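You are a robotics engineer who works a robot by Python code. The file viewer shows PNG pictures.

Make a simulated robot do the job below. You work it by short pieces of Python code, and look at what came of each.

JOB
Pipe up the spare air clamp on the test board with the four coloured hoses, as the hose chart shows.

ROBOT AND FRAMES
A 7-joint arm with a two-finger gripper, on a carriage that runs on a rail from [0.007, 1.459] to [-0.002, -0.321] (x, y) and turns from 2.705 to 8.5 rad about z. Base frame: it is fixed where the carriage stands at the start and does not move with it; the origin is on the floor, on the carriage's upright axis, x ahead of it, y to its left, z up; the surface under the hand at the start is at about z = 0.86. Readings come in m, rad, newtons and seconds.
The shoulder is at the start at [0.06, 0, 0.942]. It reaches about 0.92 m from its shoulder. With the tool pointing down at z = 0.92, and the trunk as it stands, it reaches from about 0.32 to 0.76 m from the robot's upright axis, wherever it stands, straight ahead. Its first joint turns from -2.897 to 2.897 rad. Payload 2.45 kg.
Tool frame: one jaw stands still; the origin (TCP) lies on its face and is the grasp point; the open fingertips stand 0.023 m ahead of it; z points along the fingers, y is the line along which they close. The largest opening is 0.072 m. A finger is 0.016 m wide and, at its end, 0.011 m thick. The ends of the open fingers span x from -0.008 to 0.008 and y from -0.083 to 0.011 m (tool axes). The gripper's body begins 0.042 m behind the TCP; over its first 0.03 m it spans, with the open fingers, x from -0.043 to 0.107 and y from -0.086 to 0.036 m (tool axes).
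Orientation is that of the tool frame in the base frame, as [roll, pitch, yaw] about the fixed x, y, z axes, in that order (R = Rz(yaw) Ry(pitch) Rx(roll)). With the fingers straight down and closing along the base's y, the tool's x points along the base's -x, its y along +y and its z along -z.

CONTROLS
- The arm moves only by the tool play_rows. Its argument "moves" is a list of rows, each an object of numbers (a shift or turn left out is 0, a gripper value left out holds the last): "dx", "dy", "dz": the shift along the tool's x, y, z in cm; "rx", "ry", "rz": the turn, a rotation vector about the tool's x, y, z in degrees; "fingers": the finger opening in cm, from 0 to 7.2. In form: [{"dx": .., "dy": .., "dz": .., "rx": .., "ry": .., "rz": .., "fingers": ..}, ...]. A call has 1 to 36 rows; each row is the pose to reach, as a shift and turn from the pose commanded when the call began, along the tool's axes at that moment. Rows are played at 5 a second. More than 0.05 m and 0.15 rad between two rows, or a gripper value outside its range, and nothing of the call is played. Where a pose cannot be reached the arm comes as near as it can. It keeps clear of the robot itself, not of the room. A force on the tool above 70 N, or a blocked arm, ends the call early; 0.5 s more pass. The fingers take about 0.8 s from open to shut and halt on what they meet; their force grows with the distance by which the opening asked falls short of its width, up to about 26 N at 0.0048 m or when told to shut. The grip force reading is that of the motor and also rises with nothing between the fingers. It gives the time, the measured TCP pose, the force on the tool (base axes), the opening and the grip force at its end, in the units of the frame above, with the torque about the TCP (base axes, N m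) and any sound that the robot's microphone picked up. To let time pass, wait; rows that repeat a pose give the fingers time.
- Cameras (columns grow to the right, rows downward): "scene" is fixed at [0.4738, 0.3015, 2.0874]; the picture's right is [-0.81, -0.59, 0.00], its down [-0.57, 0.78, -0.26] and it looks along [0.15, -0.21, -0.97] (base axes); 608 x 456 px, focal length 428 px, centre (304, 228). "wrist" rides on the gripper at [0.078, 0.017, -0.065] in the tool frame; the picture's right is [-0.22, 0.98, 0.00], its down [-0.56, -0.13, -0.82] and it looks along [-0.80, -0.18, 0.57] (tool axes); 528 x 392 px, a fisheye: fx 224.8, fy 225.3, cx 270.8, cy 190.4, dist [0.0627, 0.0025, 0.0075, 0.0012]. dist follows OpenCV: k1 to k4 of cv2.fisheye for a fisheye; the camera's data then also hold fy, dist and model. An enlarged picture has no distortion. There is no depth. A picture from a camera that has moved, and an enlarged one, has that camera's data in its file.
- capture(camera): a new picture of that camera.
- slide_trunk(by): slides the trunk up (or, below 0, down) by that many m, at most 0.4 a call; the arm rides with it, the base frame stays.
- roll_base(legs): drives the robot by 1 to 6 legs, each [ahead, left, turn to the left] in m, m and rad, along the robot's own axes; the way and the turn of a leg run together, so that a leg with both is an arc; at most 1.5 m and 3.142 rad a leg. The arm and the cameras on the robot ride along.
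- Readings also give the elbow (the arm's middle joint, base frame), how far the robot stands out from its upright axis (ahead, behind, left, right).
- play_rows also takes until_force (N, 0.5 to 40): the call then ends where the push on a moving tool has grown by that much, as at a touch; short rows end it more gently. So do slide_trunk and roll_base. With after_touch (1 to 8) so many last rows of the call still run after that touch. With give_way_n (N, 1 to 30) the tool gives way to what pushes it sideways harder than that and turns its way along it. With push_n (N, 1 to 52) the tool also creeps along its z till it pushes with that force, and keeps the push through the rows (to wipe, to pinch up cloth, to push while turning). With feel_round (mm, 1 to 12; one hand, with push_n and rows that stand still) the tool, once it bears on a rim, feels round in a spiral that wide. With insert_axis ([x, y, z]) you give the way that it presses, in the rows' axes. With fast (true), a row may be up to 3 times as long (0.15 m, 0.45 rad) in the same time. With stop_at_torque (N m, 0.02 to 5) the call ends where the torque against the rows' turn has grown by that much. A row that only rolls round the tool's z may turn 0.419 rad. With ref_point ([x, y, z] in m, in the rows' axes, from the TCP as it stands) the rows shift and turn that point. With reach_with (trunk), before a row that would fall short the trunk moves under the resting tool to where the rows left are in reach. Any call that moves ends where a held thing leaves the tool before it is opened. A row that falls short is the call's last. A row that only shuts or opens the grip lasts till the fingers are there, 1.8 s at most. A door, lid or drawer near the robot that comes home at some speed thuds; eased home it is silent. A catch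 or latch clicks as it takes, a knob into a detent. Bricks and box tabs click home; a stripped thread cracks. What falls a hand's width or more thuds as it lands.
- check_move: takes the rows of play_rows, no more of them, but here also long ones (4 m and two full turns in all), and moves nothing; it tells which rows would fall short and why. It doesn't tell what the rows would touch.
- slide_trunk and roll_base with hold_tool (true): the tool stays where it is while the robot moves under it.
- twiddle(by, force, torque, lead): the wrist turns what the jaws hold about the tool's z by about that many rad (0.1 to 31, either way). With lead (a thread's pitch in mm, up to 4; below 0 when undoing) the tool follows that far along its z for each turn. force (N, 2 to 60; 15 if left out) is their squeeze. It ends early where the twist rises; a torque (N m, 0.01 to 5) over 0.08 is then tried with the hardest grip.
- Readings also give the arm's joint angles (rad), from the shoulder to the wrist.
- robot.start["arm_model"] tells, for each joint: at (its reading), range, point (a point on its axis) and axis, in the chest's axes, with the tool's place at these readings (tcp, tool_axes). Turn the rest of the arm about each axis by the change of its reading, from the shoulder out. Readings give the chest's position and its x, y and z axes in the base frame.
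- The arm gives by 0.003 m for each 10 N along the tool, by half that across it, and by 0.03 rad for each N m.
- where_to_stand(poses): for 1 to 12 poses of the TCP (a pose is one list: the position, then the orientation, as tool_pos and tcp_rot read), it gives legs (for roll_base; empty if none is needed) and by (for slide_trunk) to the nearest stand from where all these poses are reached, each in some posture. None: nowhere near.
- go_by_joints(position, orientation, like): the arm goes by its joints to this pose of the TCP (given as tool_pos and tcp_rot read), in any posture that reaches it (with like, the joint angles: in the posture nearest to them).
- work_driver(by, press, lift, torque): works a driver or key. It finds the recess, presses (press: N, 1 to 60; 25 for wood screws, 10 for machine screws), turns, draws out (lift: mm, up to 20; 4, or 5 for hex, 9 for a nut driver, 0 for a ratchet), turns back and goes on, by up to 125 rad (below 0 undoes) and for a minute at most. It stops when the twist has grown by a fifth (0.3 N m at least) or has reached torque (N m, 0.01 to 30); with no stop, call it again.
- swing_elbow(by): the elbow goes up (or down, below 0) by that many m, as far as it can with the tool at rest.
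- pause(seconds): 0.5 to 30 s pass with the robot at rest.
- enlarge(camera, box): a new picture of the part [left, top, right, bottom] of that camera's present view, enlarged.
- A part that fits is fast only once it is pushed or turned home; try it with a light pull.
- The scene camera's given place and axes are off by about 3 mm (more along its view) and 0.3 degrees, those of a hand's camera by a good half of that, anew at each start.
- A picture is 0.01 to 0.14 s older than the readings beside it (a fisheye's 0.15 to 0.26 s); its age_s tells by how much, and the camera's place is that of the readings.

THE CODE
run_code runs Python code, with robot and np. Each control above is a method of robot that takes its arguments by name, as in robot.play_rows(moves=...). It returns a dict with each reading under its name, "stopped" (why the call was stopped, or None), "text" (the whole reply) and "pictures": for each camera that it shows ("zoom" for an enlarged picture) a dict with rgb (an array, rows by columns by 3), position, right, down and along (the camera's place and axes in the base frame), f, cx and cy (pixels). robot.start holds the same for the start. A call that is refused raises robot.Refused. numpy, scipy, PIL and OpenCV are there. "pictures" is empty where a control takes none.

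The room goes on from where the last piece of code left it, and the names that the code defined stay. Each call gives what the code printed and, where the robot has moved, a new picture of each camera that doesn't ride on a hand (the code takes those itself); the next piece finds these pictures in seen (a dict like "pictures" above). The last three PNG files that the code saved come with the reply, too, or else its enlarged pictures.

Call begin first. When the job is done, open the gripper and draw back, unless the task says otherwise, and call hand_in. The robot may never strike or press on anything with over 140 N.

Request:
begin()

```text
The code runs in /workdir/runs/start0.
time: 0.0
tool_pos: [0.431, -0.1697, 1.1734]
tcp_rot: [3.141, 0.002, -3.141]
force: [-0.6, 0.6, -1.0]
wrist_torque: [-0.02, 0.0, 0.02]
gripper_width: 0.0717
grasp_force: 0.0
joint angles: [0.475, 0.108, 0.056, 1.539, -0.569, 1.803, -0.983]
elbow: [0.136, -0.0361, 1.3393]
trunk travel left (down, up): [-0.425, 0.165]
robot x, y, heading: [0.0034, 0.0002, -0.001]
stands out: [0.496, 0.228, 1.67, 0.531]
chest position: [0.0004, -0.0004, 0.9414]
chest axes: [[1.0, 0.0, 0.0], [0.0, 1.0, 0.0], [0.0, 0.0, 1.0]]
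at 0 s; pictures: scene
```

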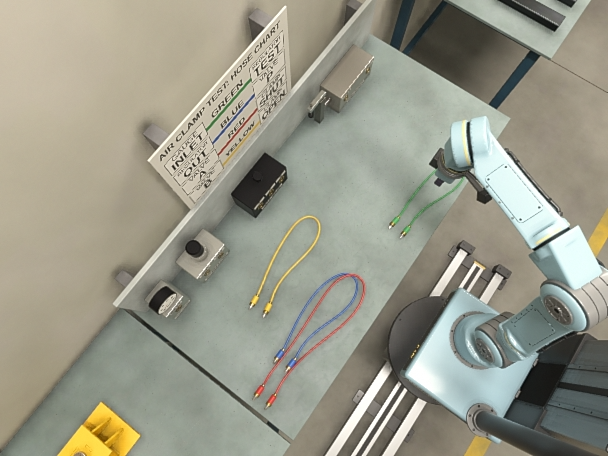

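```python
import json
from PIL import Image
print({k:v for k,v in robot.start.items() if k not in('pictures','text')})
def sv(p,name,s=1):
    im=Image.fromarray(p['rgb'])
    if s!=1: im=im.resize((int(im.width*s),int(im.height*s)),Image.LANCZOS)
    im.save(name)
r=robot.enlarge(camera='scene',box=[140,0,320,220]); print(r['text']); sv(r['pictures']['zoom'],'a.png')
print({k:v for k,v in r['pictures']['zoom'].items() if k!='rgb'})
r=robot.enlarge(camera='scene',box=[130,140,330,340]); sv(r['pictures']['zoom'],'b.png')
r=robot.capture(camera='wrist'); sv(r['pictures']['wrist'],'c.png',2)
print({k:v for k,v in r['pictures']['wrist'].items() if k!='rgb'})
```

```text
{'stopped': None, 'time': 0.0, 'tool_pos': [0.431, -0.1697, 1.1734], 'tcp_rot': [3.141, 0.002, -3.141], 'force': [-0.6, 0.6, -1.0], 'wrist_torque': [-0.02, 0.0, 0.02], 'gripper_width': 0.0717, 'grasp_force': 0.0, 'joint angles': [0.475, 0.108, 0.056, 1.539, -0.569, 1.803, -0.983], 'elbow': [0.136, -0.0361, 1.3393], 'trunk travel left (down, up)': [-0.425, 0.165], 'robot x, y, heading': [0.0034, 0.0002, -0.001], 'stands out': [0.496, 0.228, 1.67, 0.531], 'chest position': [0.0004, -0.0004, 0.9414], 'chest axes': [[1.0, 0.0, 0.0], [0.0, 1.0, 0.0], [0.0, 0.0, 1.0]], 'arm_model': {'at': [0.4749, 0.10786, 0.05498, 1.54008, -0.56968, 1.80362, -0.98349], 'range': [[-2.86234, 2.86234], [-1.46608, 2.05949], [-2.56563, 2.56563], [0.03491, 2.56563], [-2.86234, 2.86234], [-2.86234, 2.86234], [-3.00197, 3.00197]], 'point': [[0.06, 0.0, -0.1684], [0.06, 0.0, 0.0], [0.0717, -0.006, 0.1211], [0.1336, -0.0355, 0.3994], [0.2306, -0.079, 0.4296], [0.4313, -0.1686, 0.4127], [0.4313, -0.1686, 0.3427]], 'axis': [[0.0, 0.0, -1.0], [0.4573, 0.8893, 0.0], [0.0957, -0.0492, 0.9942], [0.408, 0.913, 0.0059], [0.9105, -0.4064, -0.0768],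 [0.7213, 0.4796, -0.4998], [0.0004, 0.0002, -1.0]], 'slides': [False, False, False, False, False, False, False], 'tcp': [0.4314, -0.1686, 0.2311], 'tool_axes': [[-1.0, 0.0005, -0.0004], [0.0005, 1.0, 0.0002], [0.0004, 0.0002, -1.0]]}}
2.07 times; it has an f, cx and cy of its own
{'position': array([0.4738, 0.3015, 2.0874]), 'right': array([-0.8074, -0.59  ,  0.    ]), 'down': array([-0.5703,  0.7804, -0.2564]), 'along': array([ 0.1513, -0.207 , -0.9666]), 'f': 887.8, 'cx': 457.4, 'cy': 472.6, 'age_s': 0.099}
{'position': array([ 0.354 , -0.1514,  1.2385]), 'right': array([2.183e-01, 9.759e-01, 7.000e-04]), 'down': array([ 0.5586, -0.1256,  0.8199]), 'along': array([ 0.8002, -0.1785, -0.5725]), 'f': 224.8, 'cx': 270.8, 'cy': 190.4, 'fy': 225.3, 'dist': array([0.0627, 0.0025, 0.0075, 0.0012]), 'model': 'fisheye', 'age_s': 0.162}
at 0 s; pictures: a.png, b.png, c.png
```

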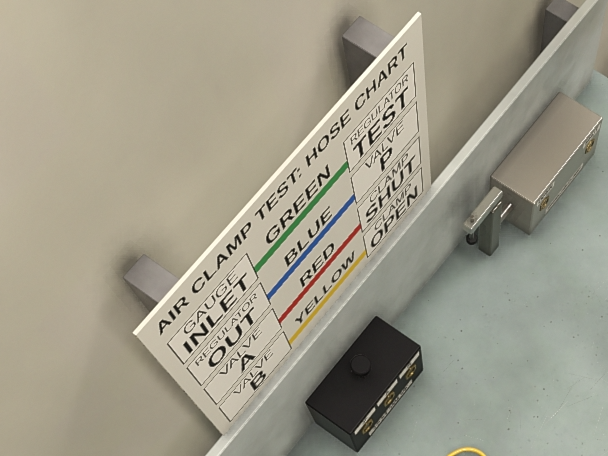

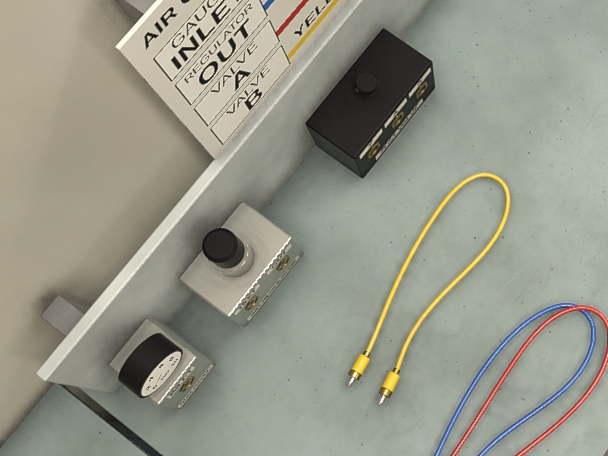

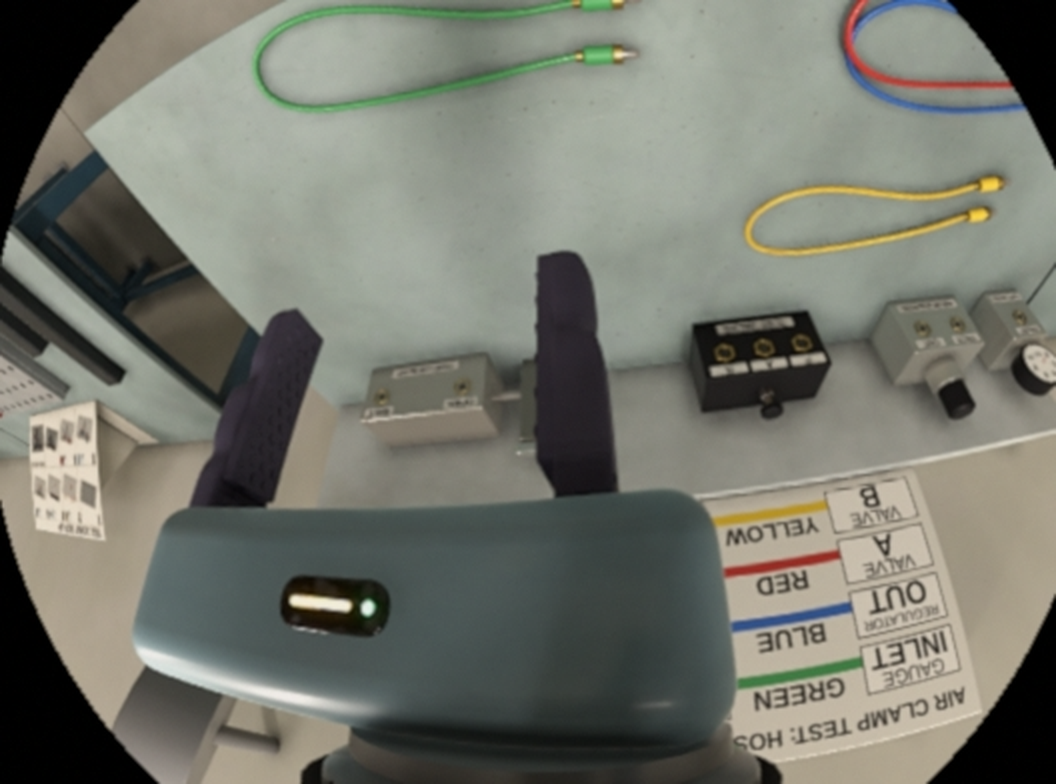

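```python
r=robot.enlarge(camera='scene',box=[240,330,320,420]); sv(r['pictures']['zoom'],'a.png',1.5); Z1=r['pictures']['zoom']
r=robot.enlarge(camera='scene',box=[230,250,390,420]); sv(r['pictures']['zoom'],'b.png',1.5); Z2=r['pictures']['zoom']
r=robot.enlarge(camera='wrist',box=[330,130,528,230]); sv(r['pictures']['zoom'],'c.png',2)
print({k:v for k,v in r['pictures']['zoom'].items() if k!='rgb'}, r['pictures']['zoom']['rgb'].shape)
```

```text
{'position': array([ 0.354 , -0.1514,  1.2385]), 'right': array([2.183e-01, 9.759e-01, 7.000e-04]), 'down': array([ 0.5586, -0.1256,  0.8199]), 'along': array([ 0.8002, -0.1785, -0.5725]), 'f': 342.0, 'cx': -92.0, 'cy': 289.6, 'age_s': 0.162} (528, 528, 3)
at 0 s; pictures: a.png, b.png, c.png
```

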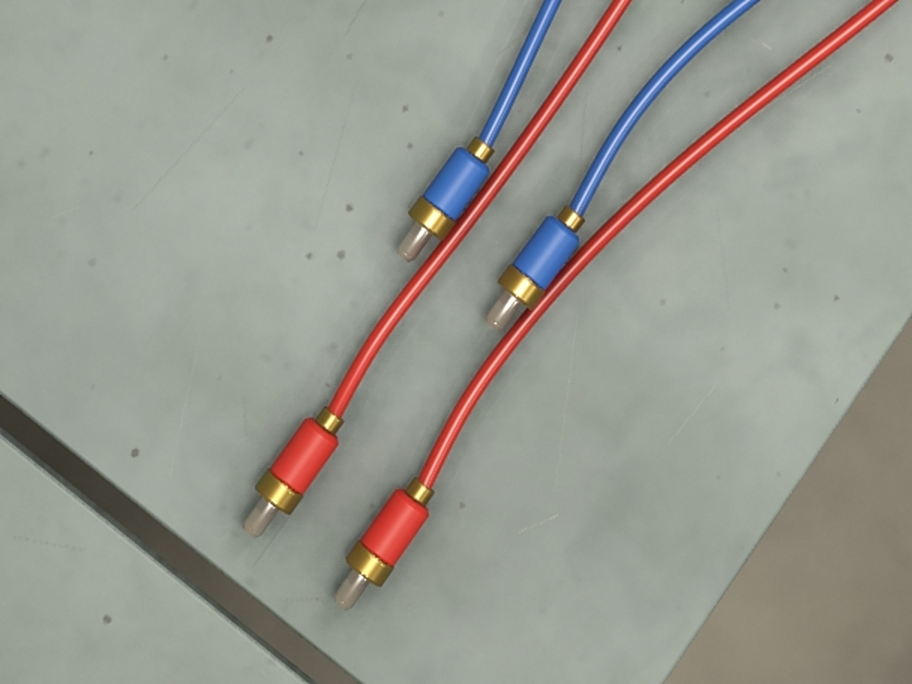

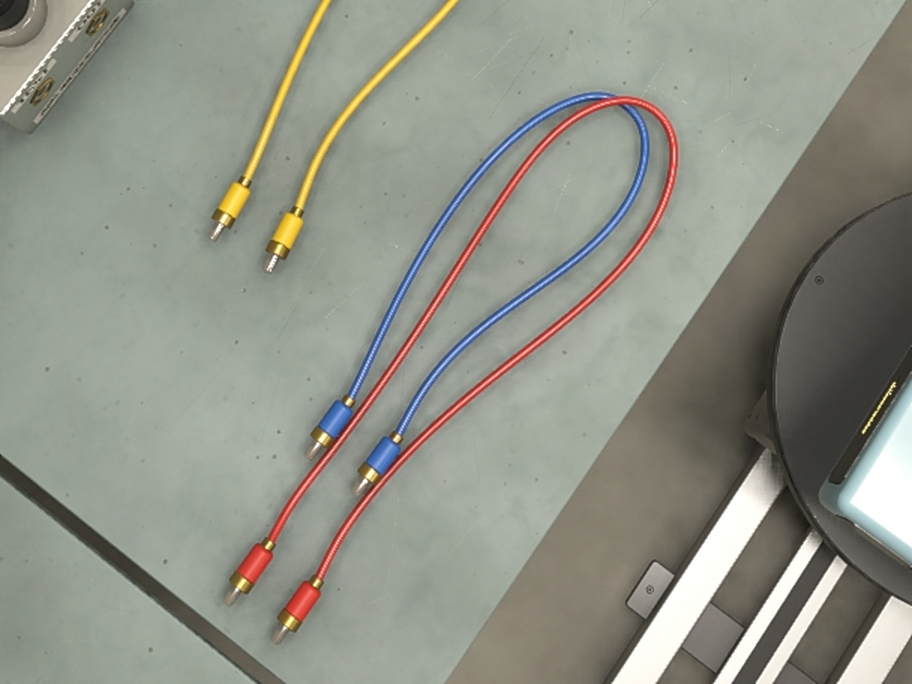

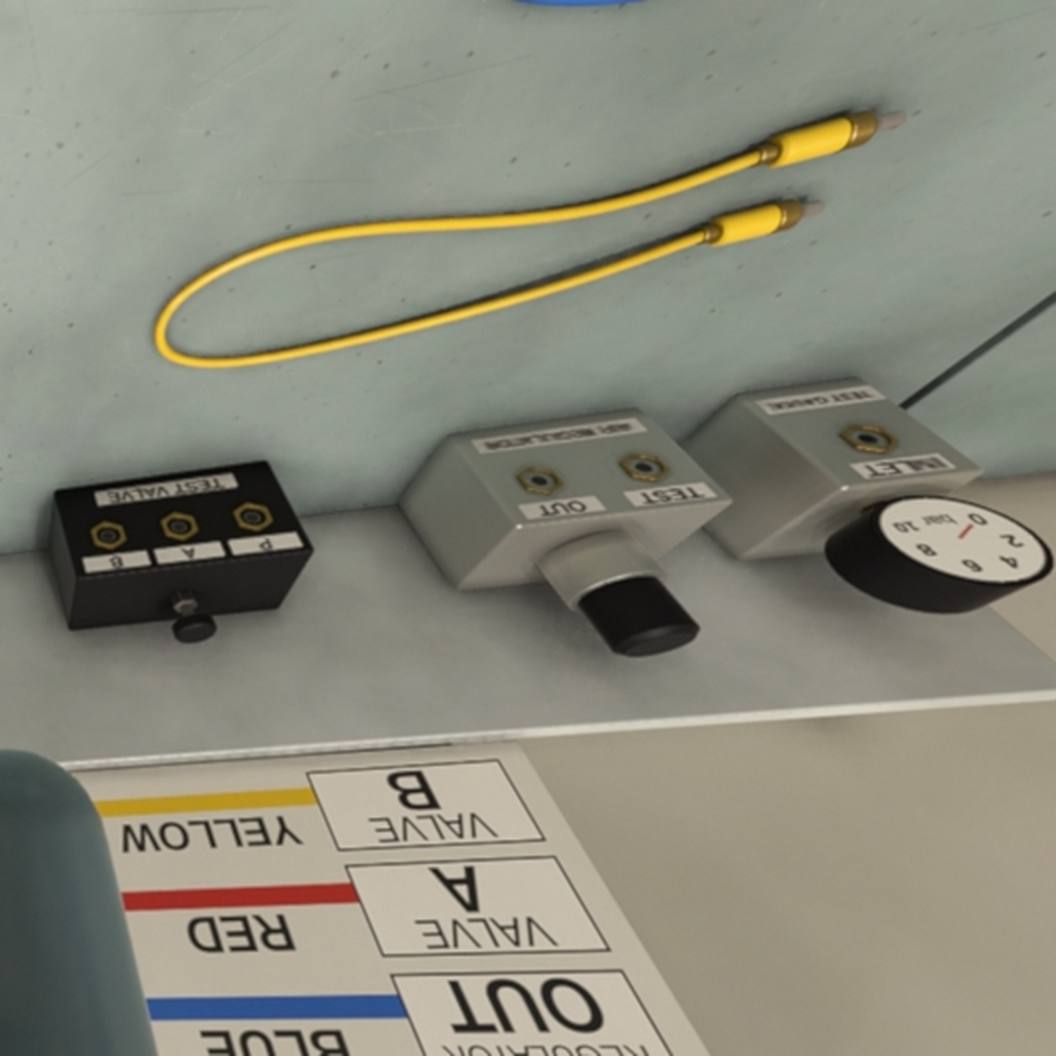

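```python
import cv2
from scipy.spatial.transform import Rotation as Rot
np.set_printoptions(precision=4,suppress=True,linewidth=150)
def axes(p): return np.stack([p['right'],p['down'],p['along']],1)
def ray(p,u,v):
    if p.get('model')=='fisheye':
        K=np.array([[p['f'],0,p['cx']],[0,p['fy'],p['cy']],[0,0,1]])
        xy=cv2.fisheye.undistortPoints(np.array([[[u,v]]],float),K,np.array(p['dist']))[0,0]
    else: xy=[(u-p['cx'])/p['f'],(v-p['cy'])/p['f']]
    d=axes(p)@np.array([xy[0],xy[1],1.]); return np.array(p['position']),d/np.linalg.norm(d)
def proj(p,X):
    c=axes(p).T@(np.array(X)-p['position'])
    if p.get('model')=='fisheye':
        r=np.hypot(c[0],c[1]); th=np.arctan2(r,c[2]); k=p['dist']
        td=th*(1+k[0]*th**2+k[1]*th**4+k[2]*th**6+k[3]*th**8)
        return np.array([p['cx']+p['f']*td*c[0]/r,p['cy']+p['fy']*td*c[1]/r])
    return np.array([p['cx']+p['f']*c[0]/c[2],p['cy']+p['f']*c[1]/c[2]])
def hit(p,u,v,val,ax=2):
    o,d=ray(p,u,v); return o+d*(val-o[ax])/d[ax]
def tri(rs):
    A=np.zeros((3,3));b=np.zeros(3)
    for o,d in rs:
        M=np.eye(3)-np.outer(d,d);A+=M;b+=M@o
    X=np.linalg.solve(A,b); return X,[float(np.linalg.norm(np.cross(X-o,d))) for o,d in rs]
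S0=robot.start['pictures']['scene']
W0z=r['pictures']['zoom']
for n,(u,v) in dict(redtip1=(252,533),redback1=(333,412),redcol1=(304,454),redtip2=(342,606),redback2=(424,483),redcol2=(395,526),btip1=(406,260),bback1=(484,141),btip2=(495,327),bback2=(576,210)).items():
    print(n,hit(Z1,u/1.5,v/1.5,0.868))
for n,(u,v) in dict(ytip1=(213,239),yback1=(246,178),ytip2=(268,272),yback2=(298,210),redapex=(655,105),blueapex=(625,102)).items():
    print(n,hit(Z2,u/1.5,v/1.5,0.868))
print(tri([ray(Z2,213/1.5,239/1.5),ray(W0z,822/2,206/2)]))
print(tri([ray(Z2,268/1.5,272/1.5),ray(W0z,905/2,119/2)]))
print('TEST',tri([ray(Z2,42/1.5,91/1.5),ray(W0z,643/2,467/2)]))
print('OUT',tri([ray(Z2,97/1.5,22/1.5),ray(W0z,538/2,480/2)]))
for n,(u,v) in dict(g1=(390,229),g2=(401,238),c1=(372,35),c2=(510,120),c3=(293,442),c4=(117,308)).items(): print(n,hit(S0,u,v,0.865))
r=robot.enlarge(camera='scene',box=[290,30,390,130]); sv(r['pictures']['zoom'],'a.png',1.5); Z3=r['pictures']['zoom']
r=robot.enlarge(camera='scene',box=[220,140,300,220]); sv(r['pictures']['zoom'],'b.png',1.5); Z4=r['pictures']['zoom']
r=robot.enlarge(camera='wrist',box=[170,150,290,240]); sv(r['pictures']['zoom'],'c.png',2); W0y=r['pictures']['zoom']
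```

```text
redtip1 [0.4943 0.5029 0.868 ]
redback1 [0.4957 0.4545 0.868 ]
redcol1 [0.4955 0.4716 0.868 ]
redtip2 [0.4543 0.5032 0.868 ]
redback2 [0.4555 0.4543 0.868 ]
redcol2 [0.4552 0.4715 0.868 ]
btip1 [0.5059 0.3984 0.868 ]
bback1 [0.5079 0.3492 0.868 ]
btip2 [0.4666 0.3979 0.868 ]
bback2 [0.467  0.3488 0.868 ]
ytip1 [0.6485 0.321  0.868 ]
yback1 [0.6558 0.274  0.868 ]
ytip2 [0.6038 0.3163 0.868 ]
yback2 [0.6128 0.2701 0.868 ]
redapex [0.4526 0.0617 0.868 ]
blueapex [0.4711 0.0725 0.868 ]
(array([0.6465, 0.3214, 0.8748]), [0.001093830658605951, 0.0010938306586059238])
(array([0.6021, 0.3164, 0.8785]), [0.0006419193565750524, 0.0006419193565749746])
TEST (array([0.7959, 0.3113, 0.9186]), [0.0011777961235134038, 0.001177796123513633])
OUT (array([0.796 , 0.2519, 0.918 ]), [0.0011737191953052073, 0.0011737191953051854])
g1 [ 0.4584 -0.1075  0.865 ]
g2 [ 0.4174 -0.1037  0.865 ]
c1 [ 0.8761 -0.6355  0.865 ]
c2 [ 0.3474 -0.6303  0.865 ]
c3 [0.3477 0.5227 0.865 ]
c4 [0.9525 0.5381 0.865 ]
at 0 s; pictures: a.png, b.png, c.png
```

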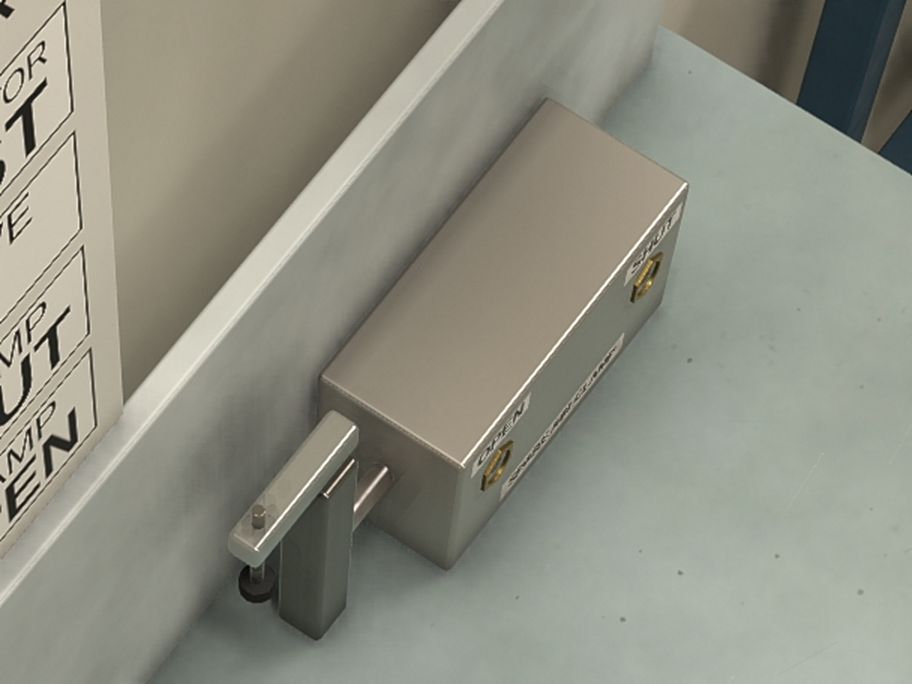

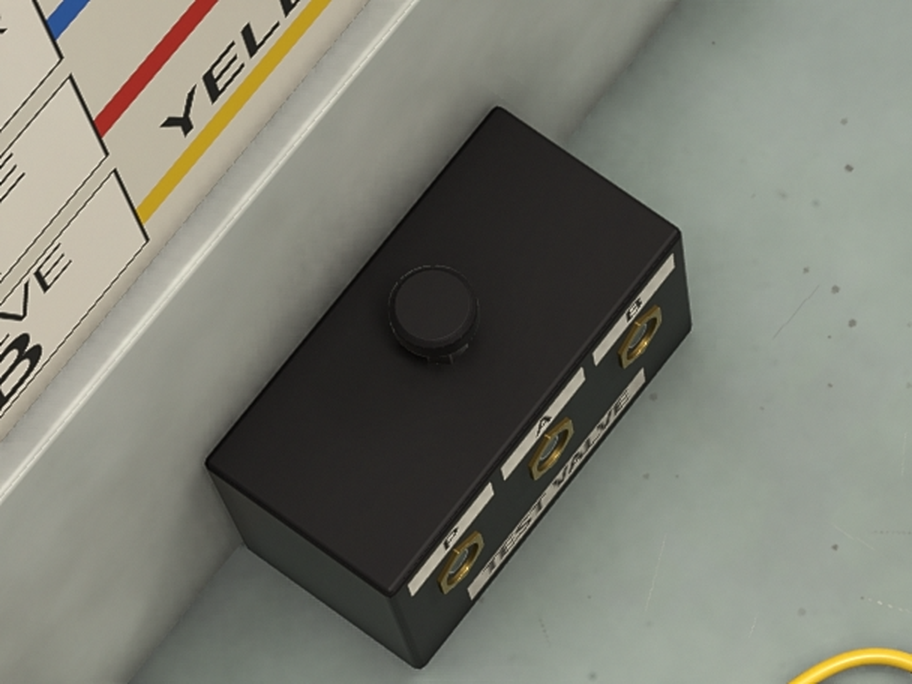

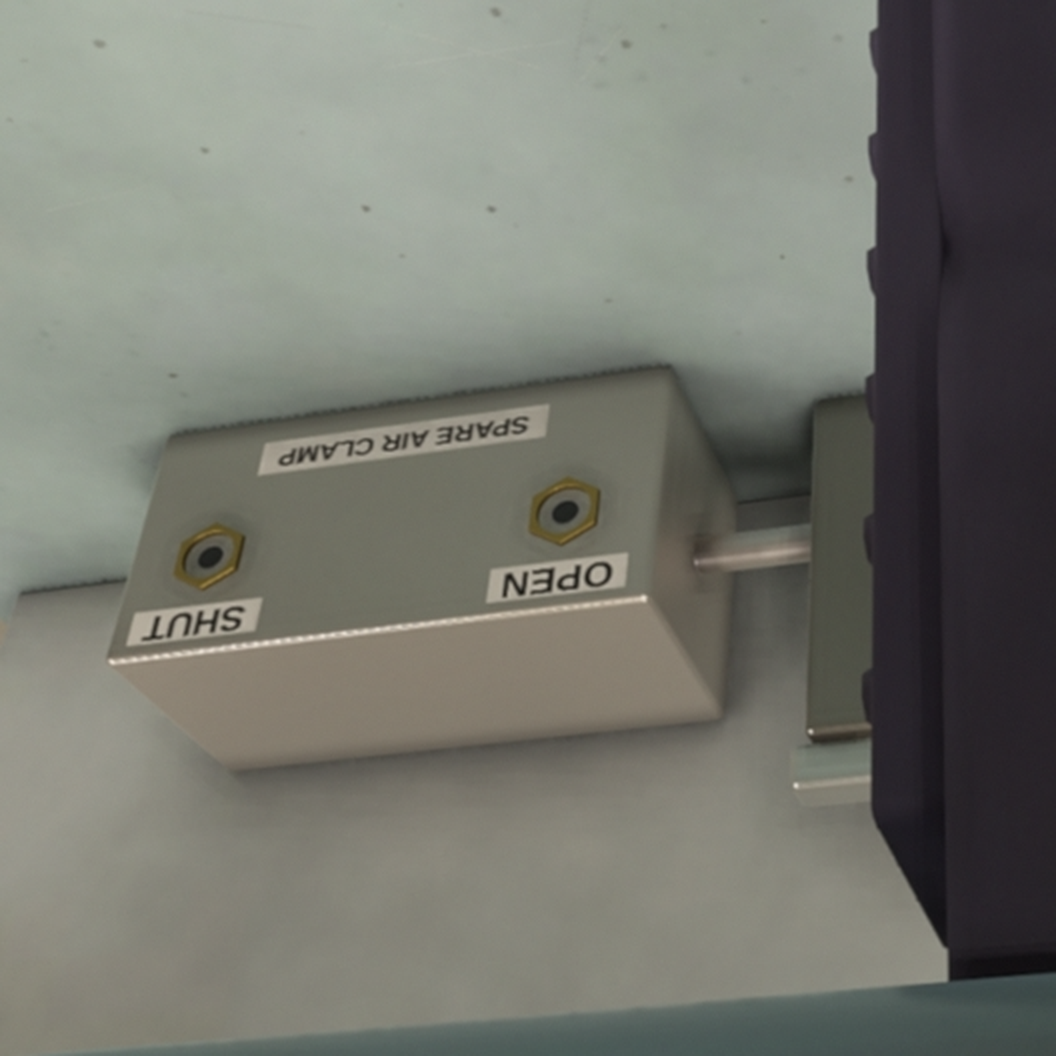

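```python
P={}
P['OPEN']=tri([ray(Z3,497/1.5,465/1.5),ray(W0y,565/2,511/2)])
P['SHUT']=tri([ray(Z3,647/1.5,277/1.5),ray(W0y,210/2,556/2)])
P['P']=tri([ray(Z4,462/1.5,563/1.5),ray(W0z,253/2,517/2)])
P['A']=tri([ray(Z4,552/1.5,449/1.5),ray(W0z,180/2,526/2)])
P['B']=tri([ray(Z4,641/1.5,337/1.5),ray(W0z,107/2,535/2)])
P['TEST']=tri([ray(Z2,42/1.5,91/1.5),ray(W0z,643/2,467/2)])
P['OUT']=tri([ray(Z2,97/1.5,22/1.5),ray(W0z,538/2,480/2)])
P['INLET']=(hit(W0z,868/2,438/2,0.796,0),0)
for k,v in P.items(): print(k,v)
P={k:v[0] for k,v in P.items()}
print('clamp top',tri([ray(Z3,463/1.5,467/1.5),ray(W0y,647/2,598/2)]),'bottom',tri([ray(Z3,448/1.5,569/1.5),ray(W0y,670/2,366/2)]))
print('valve top',tri([ray(Z4,391/1.5,596/1.5),ray(W0z,313/2,548/2)]),'bottom',tri([ray(Z4,419/1.5,668/1.5),ray(W0z,270/2,462/2)]))
print('valve btn',tri([ray(Z4,432/1.5,305/1.5),ray(W0z,195/2,630/2)]))
print('knob',tri([ray(S0,193,247),ray(W0z,658/2,640/2)]))
print('dial',tri([ray(S0,169,305),ray(W0z,962/2,538/2)]))
ST=robot.start
def Rm(rpy): return Rot.from_euler('xyz',rpy).as_matrix()
def upd(r):
    global ST
    if 'tool_pos' in r: ST=r
    return r
def cur(): return np.array(ST['tool_pos']),Rm(ST['tcp_rot'])
def ori(yaw_deg,tilt_deg=0):
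    # heading yaw: the way that tool -x points; tilt leans the fingers toward the heading
    R0=np.diag([-1.,1,-1])
    return Rot.from_euler('z',yaw_deg,degrees=True).as_matrix()@Rot.from_euler('y',-tilt_deg,degrees=True).as_matrix()@R0
def row(p,R,p0,R0,f=None):
    d=R0.T@(p-p0)*100; rv=np.degrees(Rot.from_matrix(R0.T@R).as_rotvec())
    m=dict(dx=d[0],dy=d[1],dz=d[2],rx=rv[0],ry=rv[1],rz=rv[2])
    m={k:float(v) for k,v in m.items()}
    if f is not None: m['fingers']=float(f)
    return m
def rpy(R): return [float(a) for a in Rot.from_matrix(R).as_euler('xyz')]
print(ori(0,15))
p0,R0=cur()
for t in (0,10,15,20):
    print(t,robot.check_move(moves=[row(np.array([0.78,0.0,0.935]),ori(0,t),p0,R0)])['text'])
for k in P:
    print(k,robot.where_to_stand(poses=[[0.785,float(P[k][1]),0.935]+rpy(ori(0,15))])['text'])
```

```text
OPEN (array([ 0.7968, -0.3569,  0.9162]), [0.00247646528646005, 0.0024764652864598833])
SHUT (array([ 0.7974, -0.4782,  0.9148]), [0.002297328749383635, 0.0022973287493837182])
P (array([0.7941, 0.0729, 0.9196]), [0.0016536799338018632, 0.0016536799338018058])
A (array([0.7941, 0.0234, 0.9194]), [0.002043777118109827, 0.002043777118109766])
B (array([ 0.7947, -0.0271,  0.9182]), [0.001715011843963271, 0.0017150118439632073])
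TEST (array([0.7959, 0.3113, 0.9186]), [0.0011777961235134038, 0.001177796123513633])
OUT (array([0.796 , 0.2519, 0.918 ]), [0.0011737191953052073, 0.0011737191953051854])
INLET (array([0.796 , 0.4325, 0.9177]), 0)
clamp top (array([ 0.7987, -0.3281,  0.9504]), [0.0024004152427908147, 0.0024004152427908538]) bottom (array([ 0.7984, -0.3277,  0.8634]), [0.003198795680231579, 0.0031987956802311877])
valve top (array([0.7973, 0.1015, 0.9503]), [0.0017433231880938246, 0.0017433231880935695]) bottom (array([0.7965, 0.1021, 0.869 ]), [0.0019956207309264756, 0.0019956207309265476])
valve btn (array([0.8371, 0.0231, 0.9836]), [0.0026593695948423286, 0.002659369594842226])
knob (array([0.8363, 0.2818, 1.0248]), [0.0022620976948733947, 0.002262097694873259])
dial (array([0.8026, 0.43  , 0.9921]), [0.0008758925396215248, 0.0008758925396218285])
[[-0.9659  0.      0.2588]
 [ 0.      1.      0.    ]
 [-0.2588  0.     -0.9659]]
0 would fall short: row 1 (row 1: the arm is stretched; short by 0.01 m and 0.0 rad; the last pose is in reach with the trunk moved by 0.05 m; with reach_with the robot looks for a place from which the rows are in reach)
10 every row is in reach
15 every row is in reach
20 every row is in reach
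OPEN legs: [[-0.0015, -0.3047, 0.0]]
by: 0.1
SHUT legs: None
by: None
P legs: []
by: 0.1
A legs: []
by: 0.1
B legs: []
by: 0.1
TEST legs: [[0.0011, 0.2304, 0.0]]
by: 0.1
OUT legs: [[0.0007, 0.1518, 0.0]]
by: 0.1
INLET legs: [[0.0018, 0.3699, 0.0]]
by: 0.1
at 0 s; pictures: scene
```

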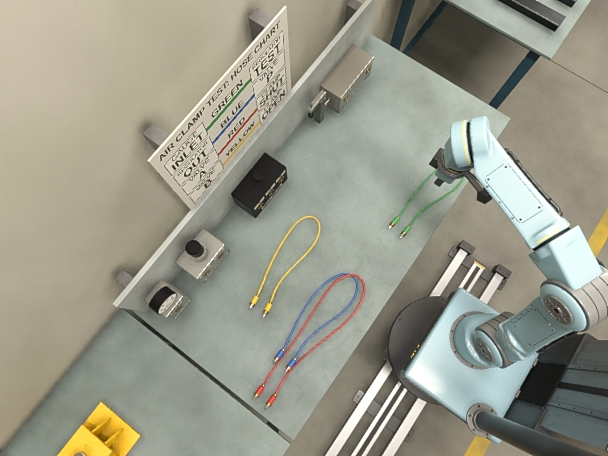

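```python
from scipy.spatial.transform import Slerp
def rep(r,tag=''):
    p,R=np.array(r['tool_pos']),Rm(r['tcp_rot'])
    h=-R[:,0]; yaw=np.degrees(np.arctan2(-R[0,1],R[1,1])); tilt=np.degrees(np.arcsin(h[2]))
    print(tag,'t',r.get('time'),'p',p,'yaw %.1f tilt %.1f roll %.1f'%(yaw,tilt,np.degrees(np.arcsin(R[2,1]))),'F',r.get('force'),'T',r.get('wrist_torque'),'w',r.get('gripper_width'),'g',r.get('grasp_force'),'stop',r.get('stopped'))
    ex=[l for l in r['text'].split('\n') if not any(l.startswith(s) for s in('time','tool_pos','tcp_rot','force:','wrist_torque','gripper_width','grasp_force','joint angles','elbow','trunk travel','robot x','stands out','chest ','at '))]
    if ex: print('   ',ex)
def path(wps,step=0.03,rstep=0.12,f=None):
    p0,R0=cur(); rows=[]; pa,Ra=p0,R0
    for p,R in wps:
        p=np.array(p,float); R=Ra if R is None else R
        n=max(1,int(np.ceil(np.linalg.norm(p-pa)/step)),int(np.ceil(Rot.from_matrix(Ra.T@R).magnitude()/rstep)))
        sl=Slerp([0,1],Rot.from_matrix([Ra,R]))
        for i in range(1,n+1): rows.append((pa+(p-pa)*i/n,sl(i/n).as_matrix()))
        pa,Ra=p,R
    return rows
def go(wps,step=0.03,rstep=0.12,f=None,quiet=False,hold=0,**kw):
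    pts=path(wps,step,rstep); pts+= [pts[-1]]*hold
    first=True
    while pts:
        ch,pts=pts[:36],pts[36:]
        p0,R0=cur() if first else last
        first=False; last=ch[-1]
        r=upd(robot.play_rows(moves=[row(p,R,p0,R0,f) for p,R in ch],**kw))
        if r['stopped']: break
    if not quiet or r['stopped']: rep(r)
    return r
def goto(p,R=None,**kw): return go([(p,R)],**kw)
def rel(d,**kw): return goto(cur()[0]+np.array(d),None,**kw)
def grip(f,n=2):
    r=upd(robot.play_rows(moves=[dict(fingers=float(f))]*n)); rep(r,'grip'); return r
def cap(c='wrist'): return robot.capture(camera=c)['pictures'][c]
def zoom(c,box): return robot.enlarge(camera=c,box=[int(round(b)) for b in box])['pictures']['zoom']
def zat(c,X,half=30,base=None):
    base=base or cap(c); u,v=proj(base,X); H,W=base['rgb'].shape[:2]
    u=min(max(u,half),W-half); v=min(max(v,half),H-half)
    return zoom(c,[u-half,v-half,u+half,v+half])
r=upd(robot.slide_trunk(by=0.1,hold_tool=True)); rep(r)
goto([0.70,0.02,1.03],ori(0,15),f=2.0)
print(ST['joint angles'],ST['elbow'])
w=cap(); sv(w,'a.png',2)
z=zat('scene',cur()[0]+[0,0,0.08],50); sv(z,'b.png',1.5)
```

```text
t 2.1 p [ 0.431  -0.1698  1.173 ] yaw 0.0 tilt 0.1 roll 0.0 F [-0.9, 0.4, 0.0] T [-0.01, -0.03, 0.02] w 0.0717 g 0.1 stop None
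 t 5.0 p [0.7024 0.0202 1.0319] yaw 0.1 tilt 15.1 roll -0.0 F [-0.4, -0.3, 0.4] T [0.0, 0.01, 0.01] w 0.0196 g 0.1 stop None
    ["joints allow a turn about the tool's z of: [4.887, -3.142]"]
[0.023, 0.709, 0.101, 1.358, -0.358, 0.953, -0.148] [0.3529, -0.0052, 1.3291]
at 5 s; pictures: scene, a.png, b.png
```

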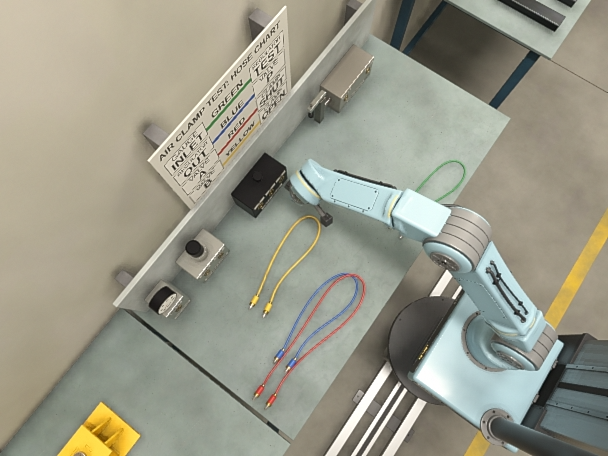

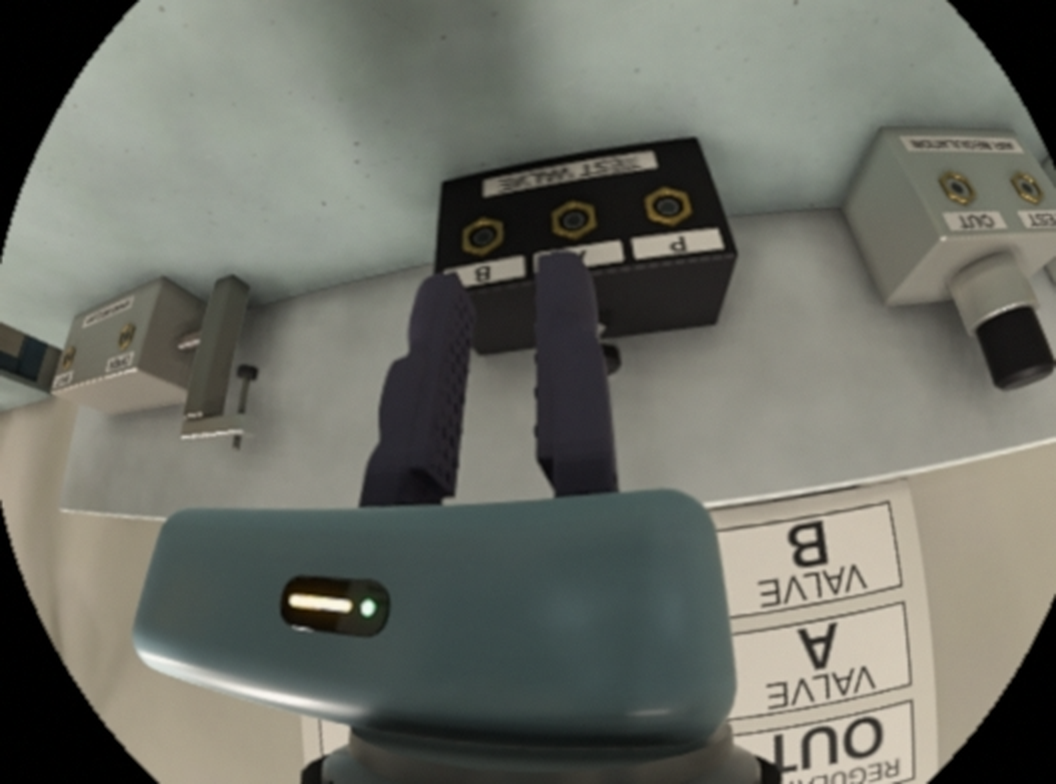

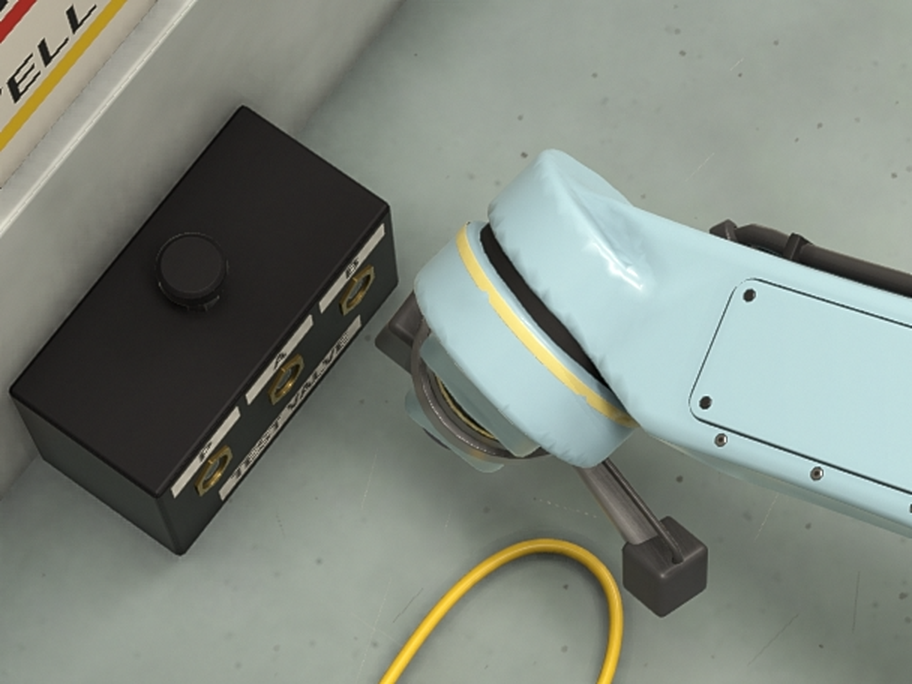

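```python
r=upd(robot.pause(seconds=0.5)); rep(r)
OBS=[]
def shots(names,half=22):
    w=cap(); out={}
    for k in names:
        u,v=proj(w,P[k])
        if 30<u<500 and 25<v<360: out[k]=zat('wrist',P[k],half,w)
    OBS.append(dict(pose=cur(),w=w,z=out)); return out
def sheet(ims,name,n=3,s=400):
    rows=(len(ims)+n-1)//n; S=Image.new('RGB',(n*s,rows*s))
    for i,a in enumerate(ims):
        a=a['rgb'] if isinstance(a,dict) else a
        S.paste(Image.fromarray(a).resize((s,int(s*a.shape[0]/a.shape[1])),Image.LANCZOS),((i%n)*s,(i//n)*s))
    S.save(name)
o1=shots(['B','A','P'])
goto([0.73,0.03,0.985],ori(0,15),f=7.2,hold=3)
o2=shots(['B','A','P'])
sheet(list(o1.values())+list(o2.values()),'a.png'); sv(OBS[-1]['w'],'b.png',2)
print({k:v for k,v in o2['P'].items() if k!='rgb'},o2['P']['rgb'].shape)
```

```text
t 5.5 p [0.703  0.0207 1.0314] yaw 0.2 tilt 15.1 roll 0.1 F [0.1, 0.3, 0.2] T [-0.03, 0.0, 0.01] w 0.0196 g 0.0 stop None
    ['mean force: [-0.29, -0.31, 0.28]']
 t 6.6 p [0.7258 0.0316 0.9831] yaw -0.2 tilt 14.6 roll -0.3 F [0.3, 0.4, -0.8] T [-0.01, -0.01, 0.04] w 0.0722 g 0.1 stop None
    ['mean force: [0.43, 0.14, -0.22]', "joints allow a turn about the tool's z of: [4.189, -3.316]"]
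{'position': array([0.6342, 0.0506, 1.027 ]), 'right': array([0.2147, 0.9753, 0.0517]), 'down': array([ 0.3356, -0.1234,  0.9339]), 'along': array([ 0.9172, -0.1832, -0.3537]), 'f': 1969.7, 'cx': -294.0, 'cy': 813.3, 'age_s': 0.181} (528, 528, 3)
at 7 s; pictures: scene, a.png, b.png
```

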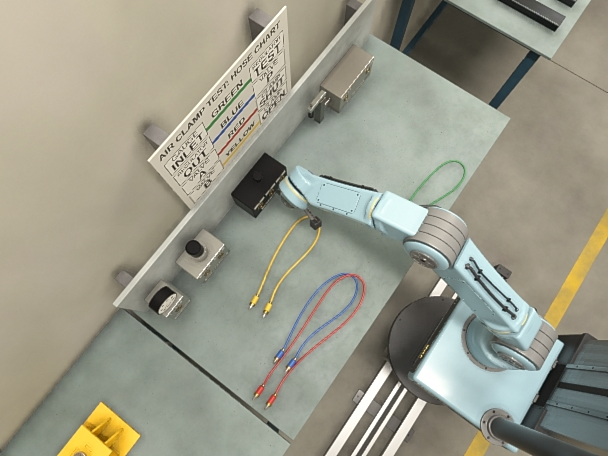

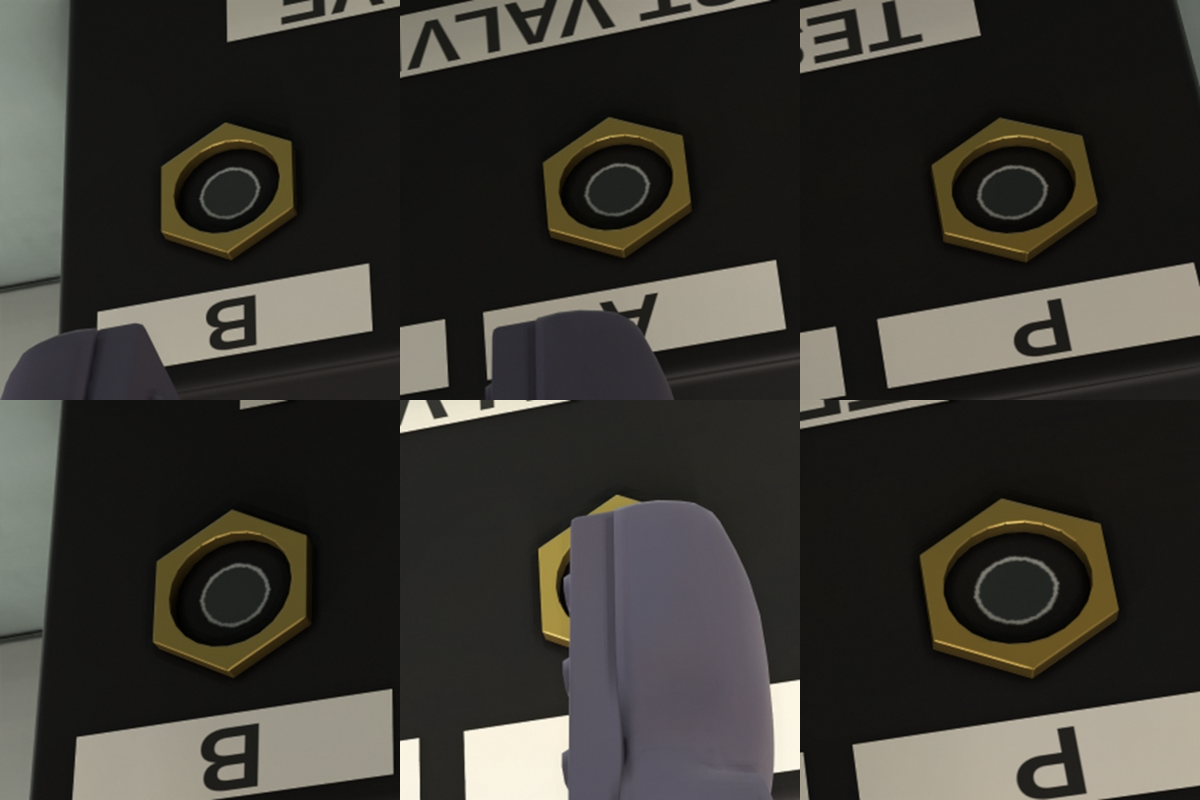

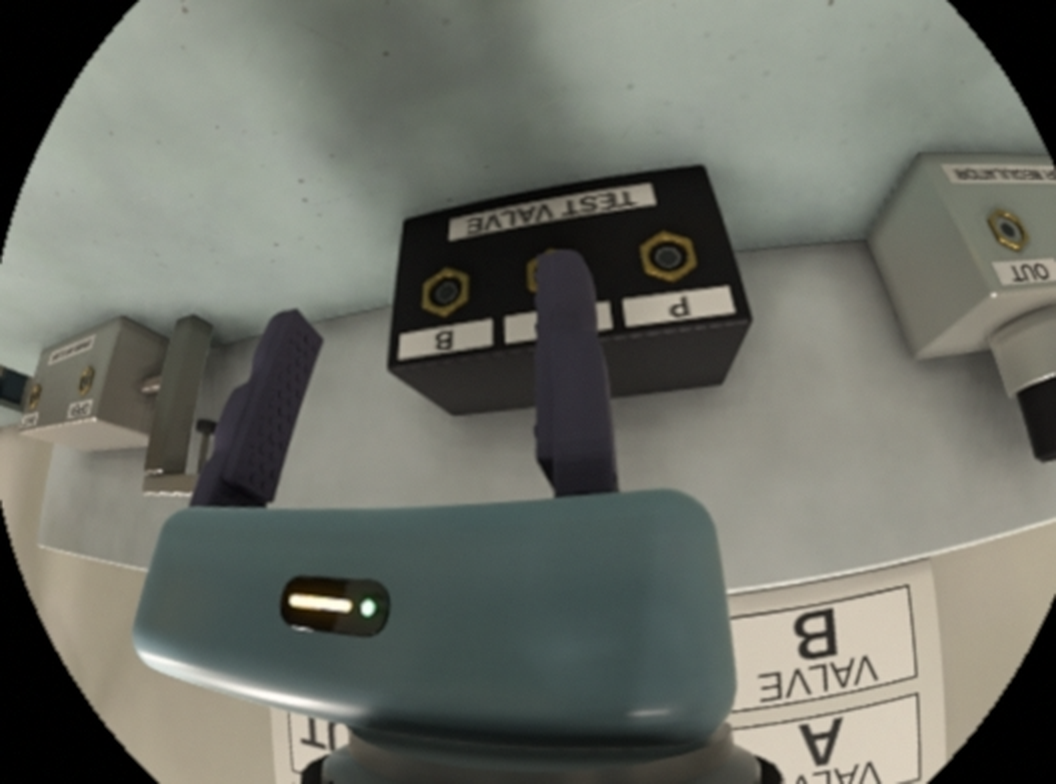

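```python
def projN(p,X):
    c=(np.asarray(X,float)-p['position'])@axes(p)
    if p.get('model')=='fisheye':
        r=np.hypot(c[...,0],c[...,1]); th=np.arctan2(r,c[...,2]); k=p['dist']
        td=th*(1+k[0]*th**2+k[1]*th**4+k[2]*th**6+k[3]*th**8)
        return np.stack([p['cx']+p['f']*td*c[...,0]/r,p['cy']+p['fy']*td*c[...,1]/r],-1)
    return np.stack([p['cx']+p['f']*c[...,0]/c[...,2],p['cy']+p['f']*c[...,1]/c[...,2]],-1)
def rect(p,C,ex,ey,half=0.02,n=400):
    s=(np.arange(n)-n/2)*2*half/n
    X=np.array(C)+s[None,:,None]*np.array(ex)+s[:,None,None]*np.array(ey)
    uv=projN(p,X).astype(np.float32)
    return cv2.remap(p['rgb'],uv[...,0]-0.5,uv[...,1]-0.5,cv2.INTER_CUBIC)
ims=[rect(z,[0.797,P[k][1],0.918],[0,-1,0],[0,0,-1]) for o in OBS for k,z in o['z'].items()]
sheet(ims,'a.png')
for i in range(2): rep(upd(robot.pause(seconds=0.5)))
for d in ([-0.004,0,0],[-0.004,0,0],[0.004,0,0],[0.004,0,0],[0,0.002,0],[0,0.002,0],[0,-0.002,0],[0,-0.002,0],[0,0,0.002],[0,0,-0.002]):
    a=cur()[0]; rel(d,hold=2,quiet=True); print(d,cur()[0]-a,ST['time'],ST['chest position'],ST['joint angles'])
```

```text
t 7.1 p [0.7258 0.0315 0.983 ] yaw -0.2 tilt 14.6 roll -0.3 F [-0.1, -0.1, -0.1] T [0.02, 0.02, -0.03] w 0.0722 g 0.1 stop None
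    ['mean force: [0.08, -0.05, -0.19]']
 t 7.6 p [0.7258 0.0315 0.9831] yaw -0.2 tilt 14.6 roll -0.3 F [-0.1, 0.0, 0.3] T [0.01, -0.01, -0.04] w 0.0722 g 0.1 stop None
    ['mean force: [0.17, -0.48, 0.15]']
[-0.004, 0, 0] [-0.0025 -0.0008 -0.0006] 8.3 [0.0017, -0.0003, 1.0433] [-0.003, 0.813, 0.086, 1.306, -0.354, 0.902, -0.105]
[-0.004, 0, 0] [-0.0039 -0.0002 -0.0002] 9.0 [0.0017, -0.0003, 1.0433] [-0.003, 0.805, 0.086, 1.326, -0.351, 0.887, -0.099]
[0.004, 0, 0] [ 0.0031 -0.0011  0.0011] 9.7 [0.0017, -0.0003, 1.0433] [-0.002, 0.812, 0.086, 1.311, -0.353, 0.897, -0.105]
[0.004, 0, 0] [ 0.0017  0.0014 -0.0011] 10.4 [0.0017, -0.0003, 1.0433] [-0.005, 0.822, 0.086, 1.286, -0.356, 0.913, -0.11]
[0, 0.002, 0] [0.0037 0.0007 0.0004] 11.1 [0.0017, -0.0003, 1.0433] [-0.007, 0.827, 0.084, 1.279, -0.358, 0.916, -0.11]
[0, 0.002, 0] [-0.0015  0.003  -0.0011] 11.8 [0.0017, -0.0003, 1.0433] [-0.01, 0.826, 0.084, 1.281, -0.358, 0.915, -0.105]
[0, -0.002, 0] [ 0.0007 -0.0021  0.0007] 12.5 [0.0017, -0.0003, 1.0433] [-0.007, 0.826, 0.084, 1.281, -0.358, 0.916, -0.108]
[0, -0.002, 0] [-0.0005 -0.0018  0.0003] 13.2 [0.0017, -0.0003, 1.0433] [-0.005, 0.826, 0.086, 1.279, -0.356, 0.916, -0.112]
[0, 0, 0.002] [ 0.0011 -0.0004  0.0019] 13.9 [0.0017, -0.0003, 1.0433] [-0.003, 0.822, 0.086, 1.281, -0.356, 0.918, -0.113]
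[0, 0, -0.002] [ 0.0001  0.     -0.0016] 14.8 [0.0017, -0.0003, 1.0433] [-0.005, 0.824, 0.086, 1.285, -0.356, 0.915, -0.11]
at 15 s; pictures: scene, a.png
```

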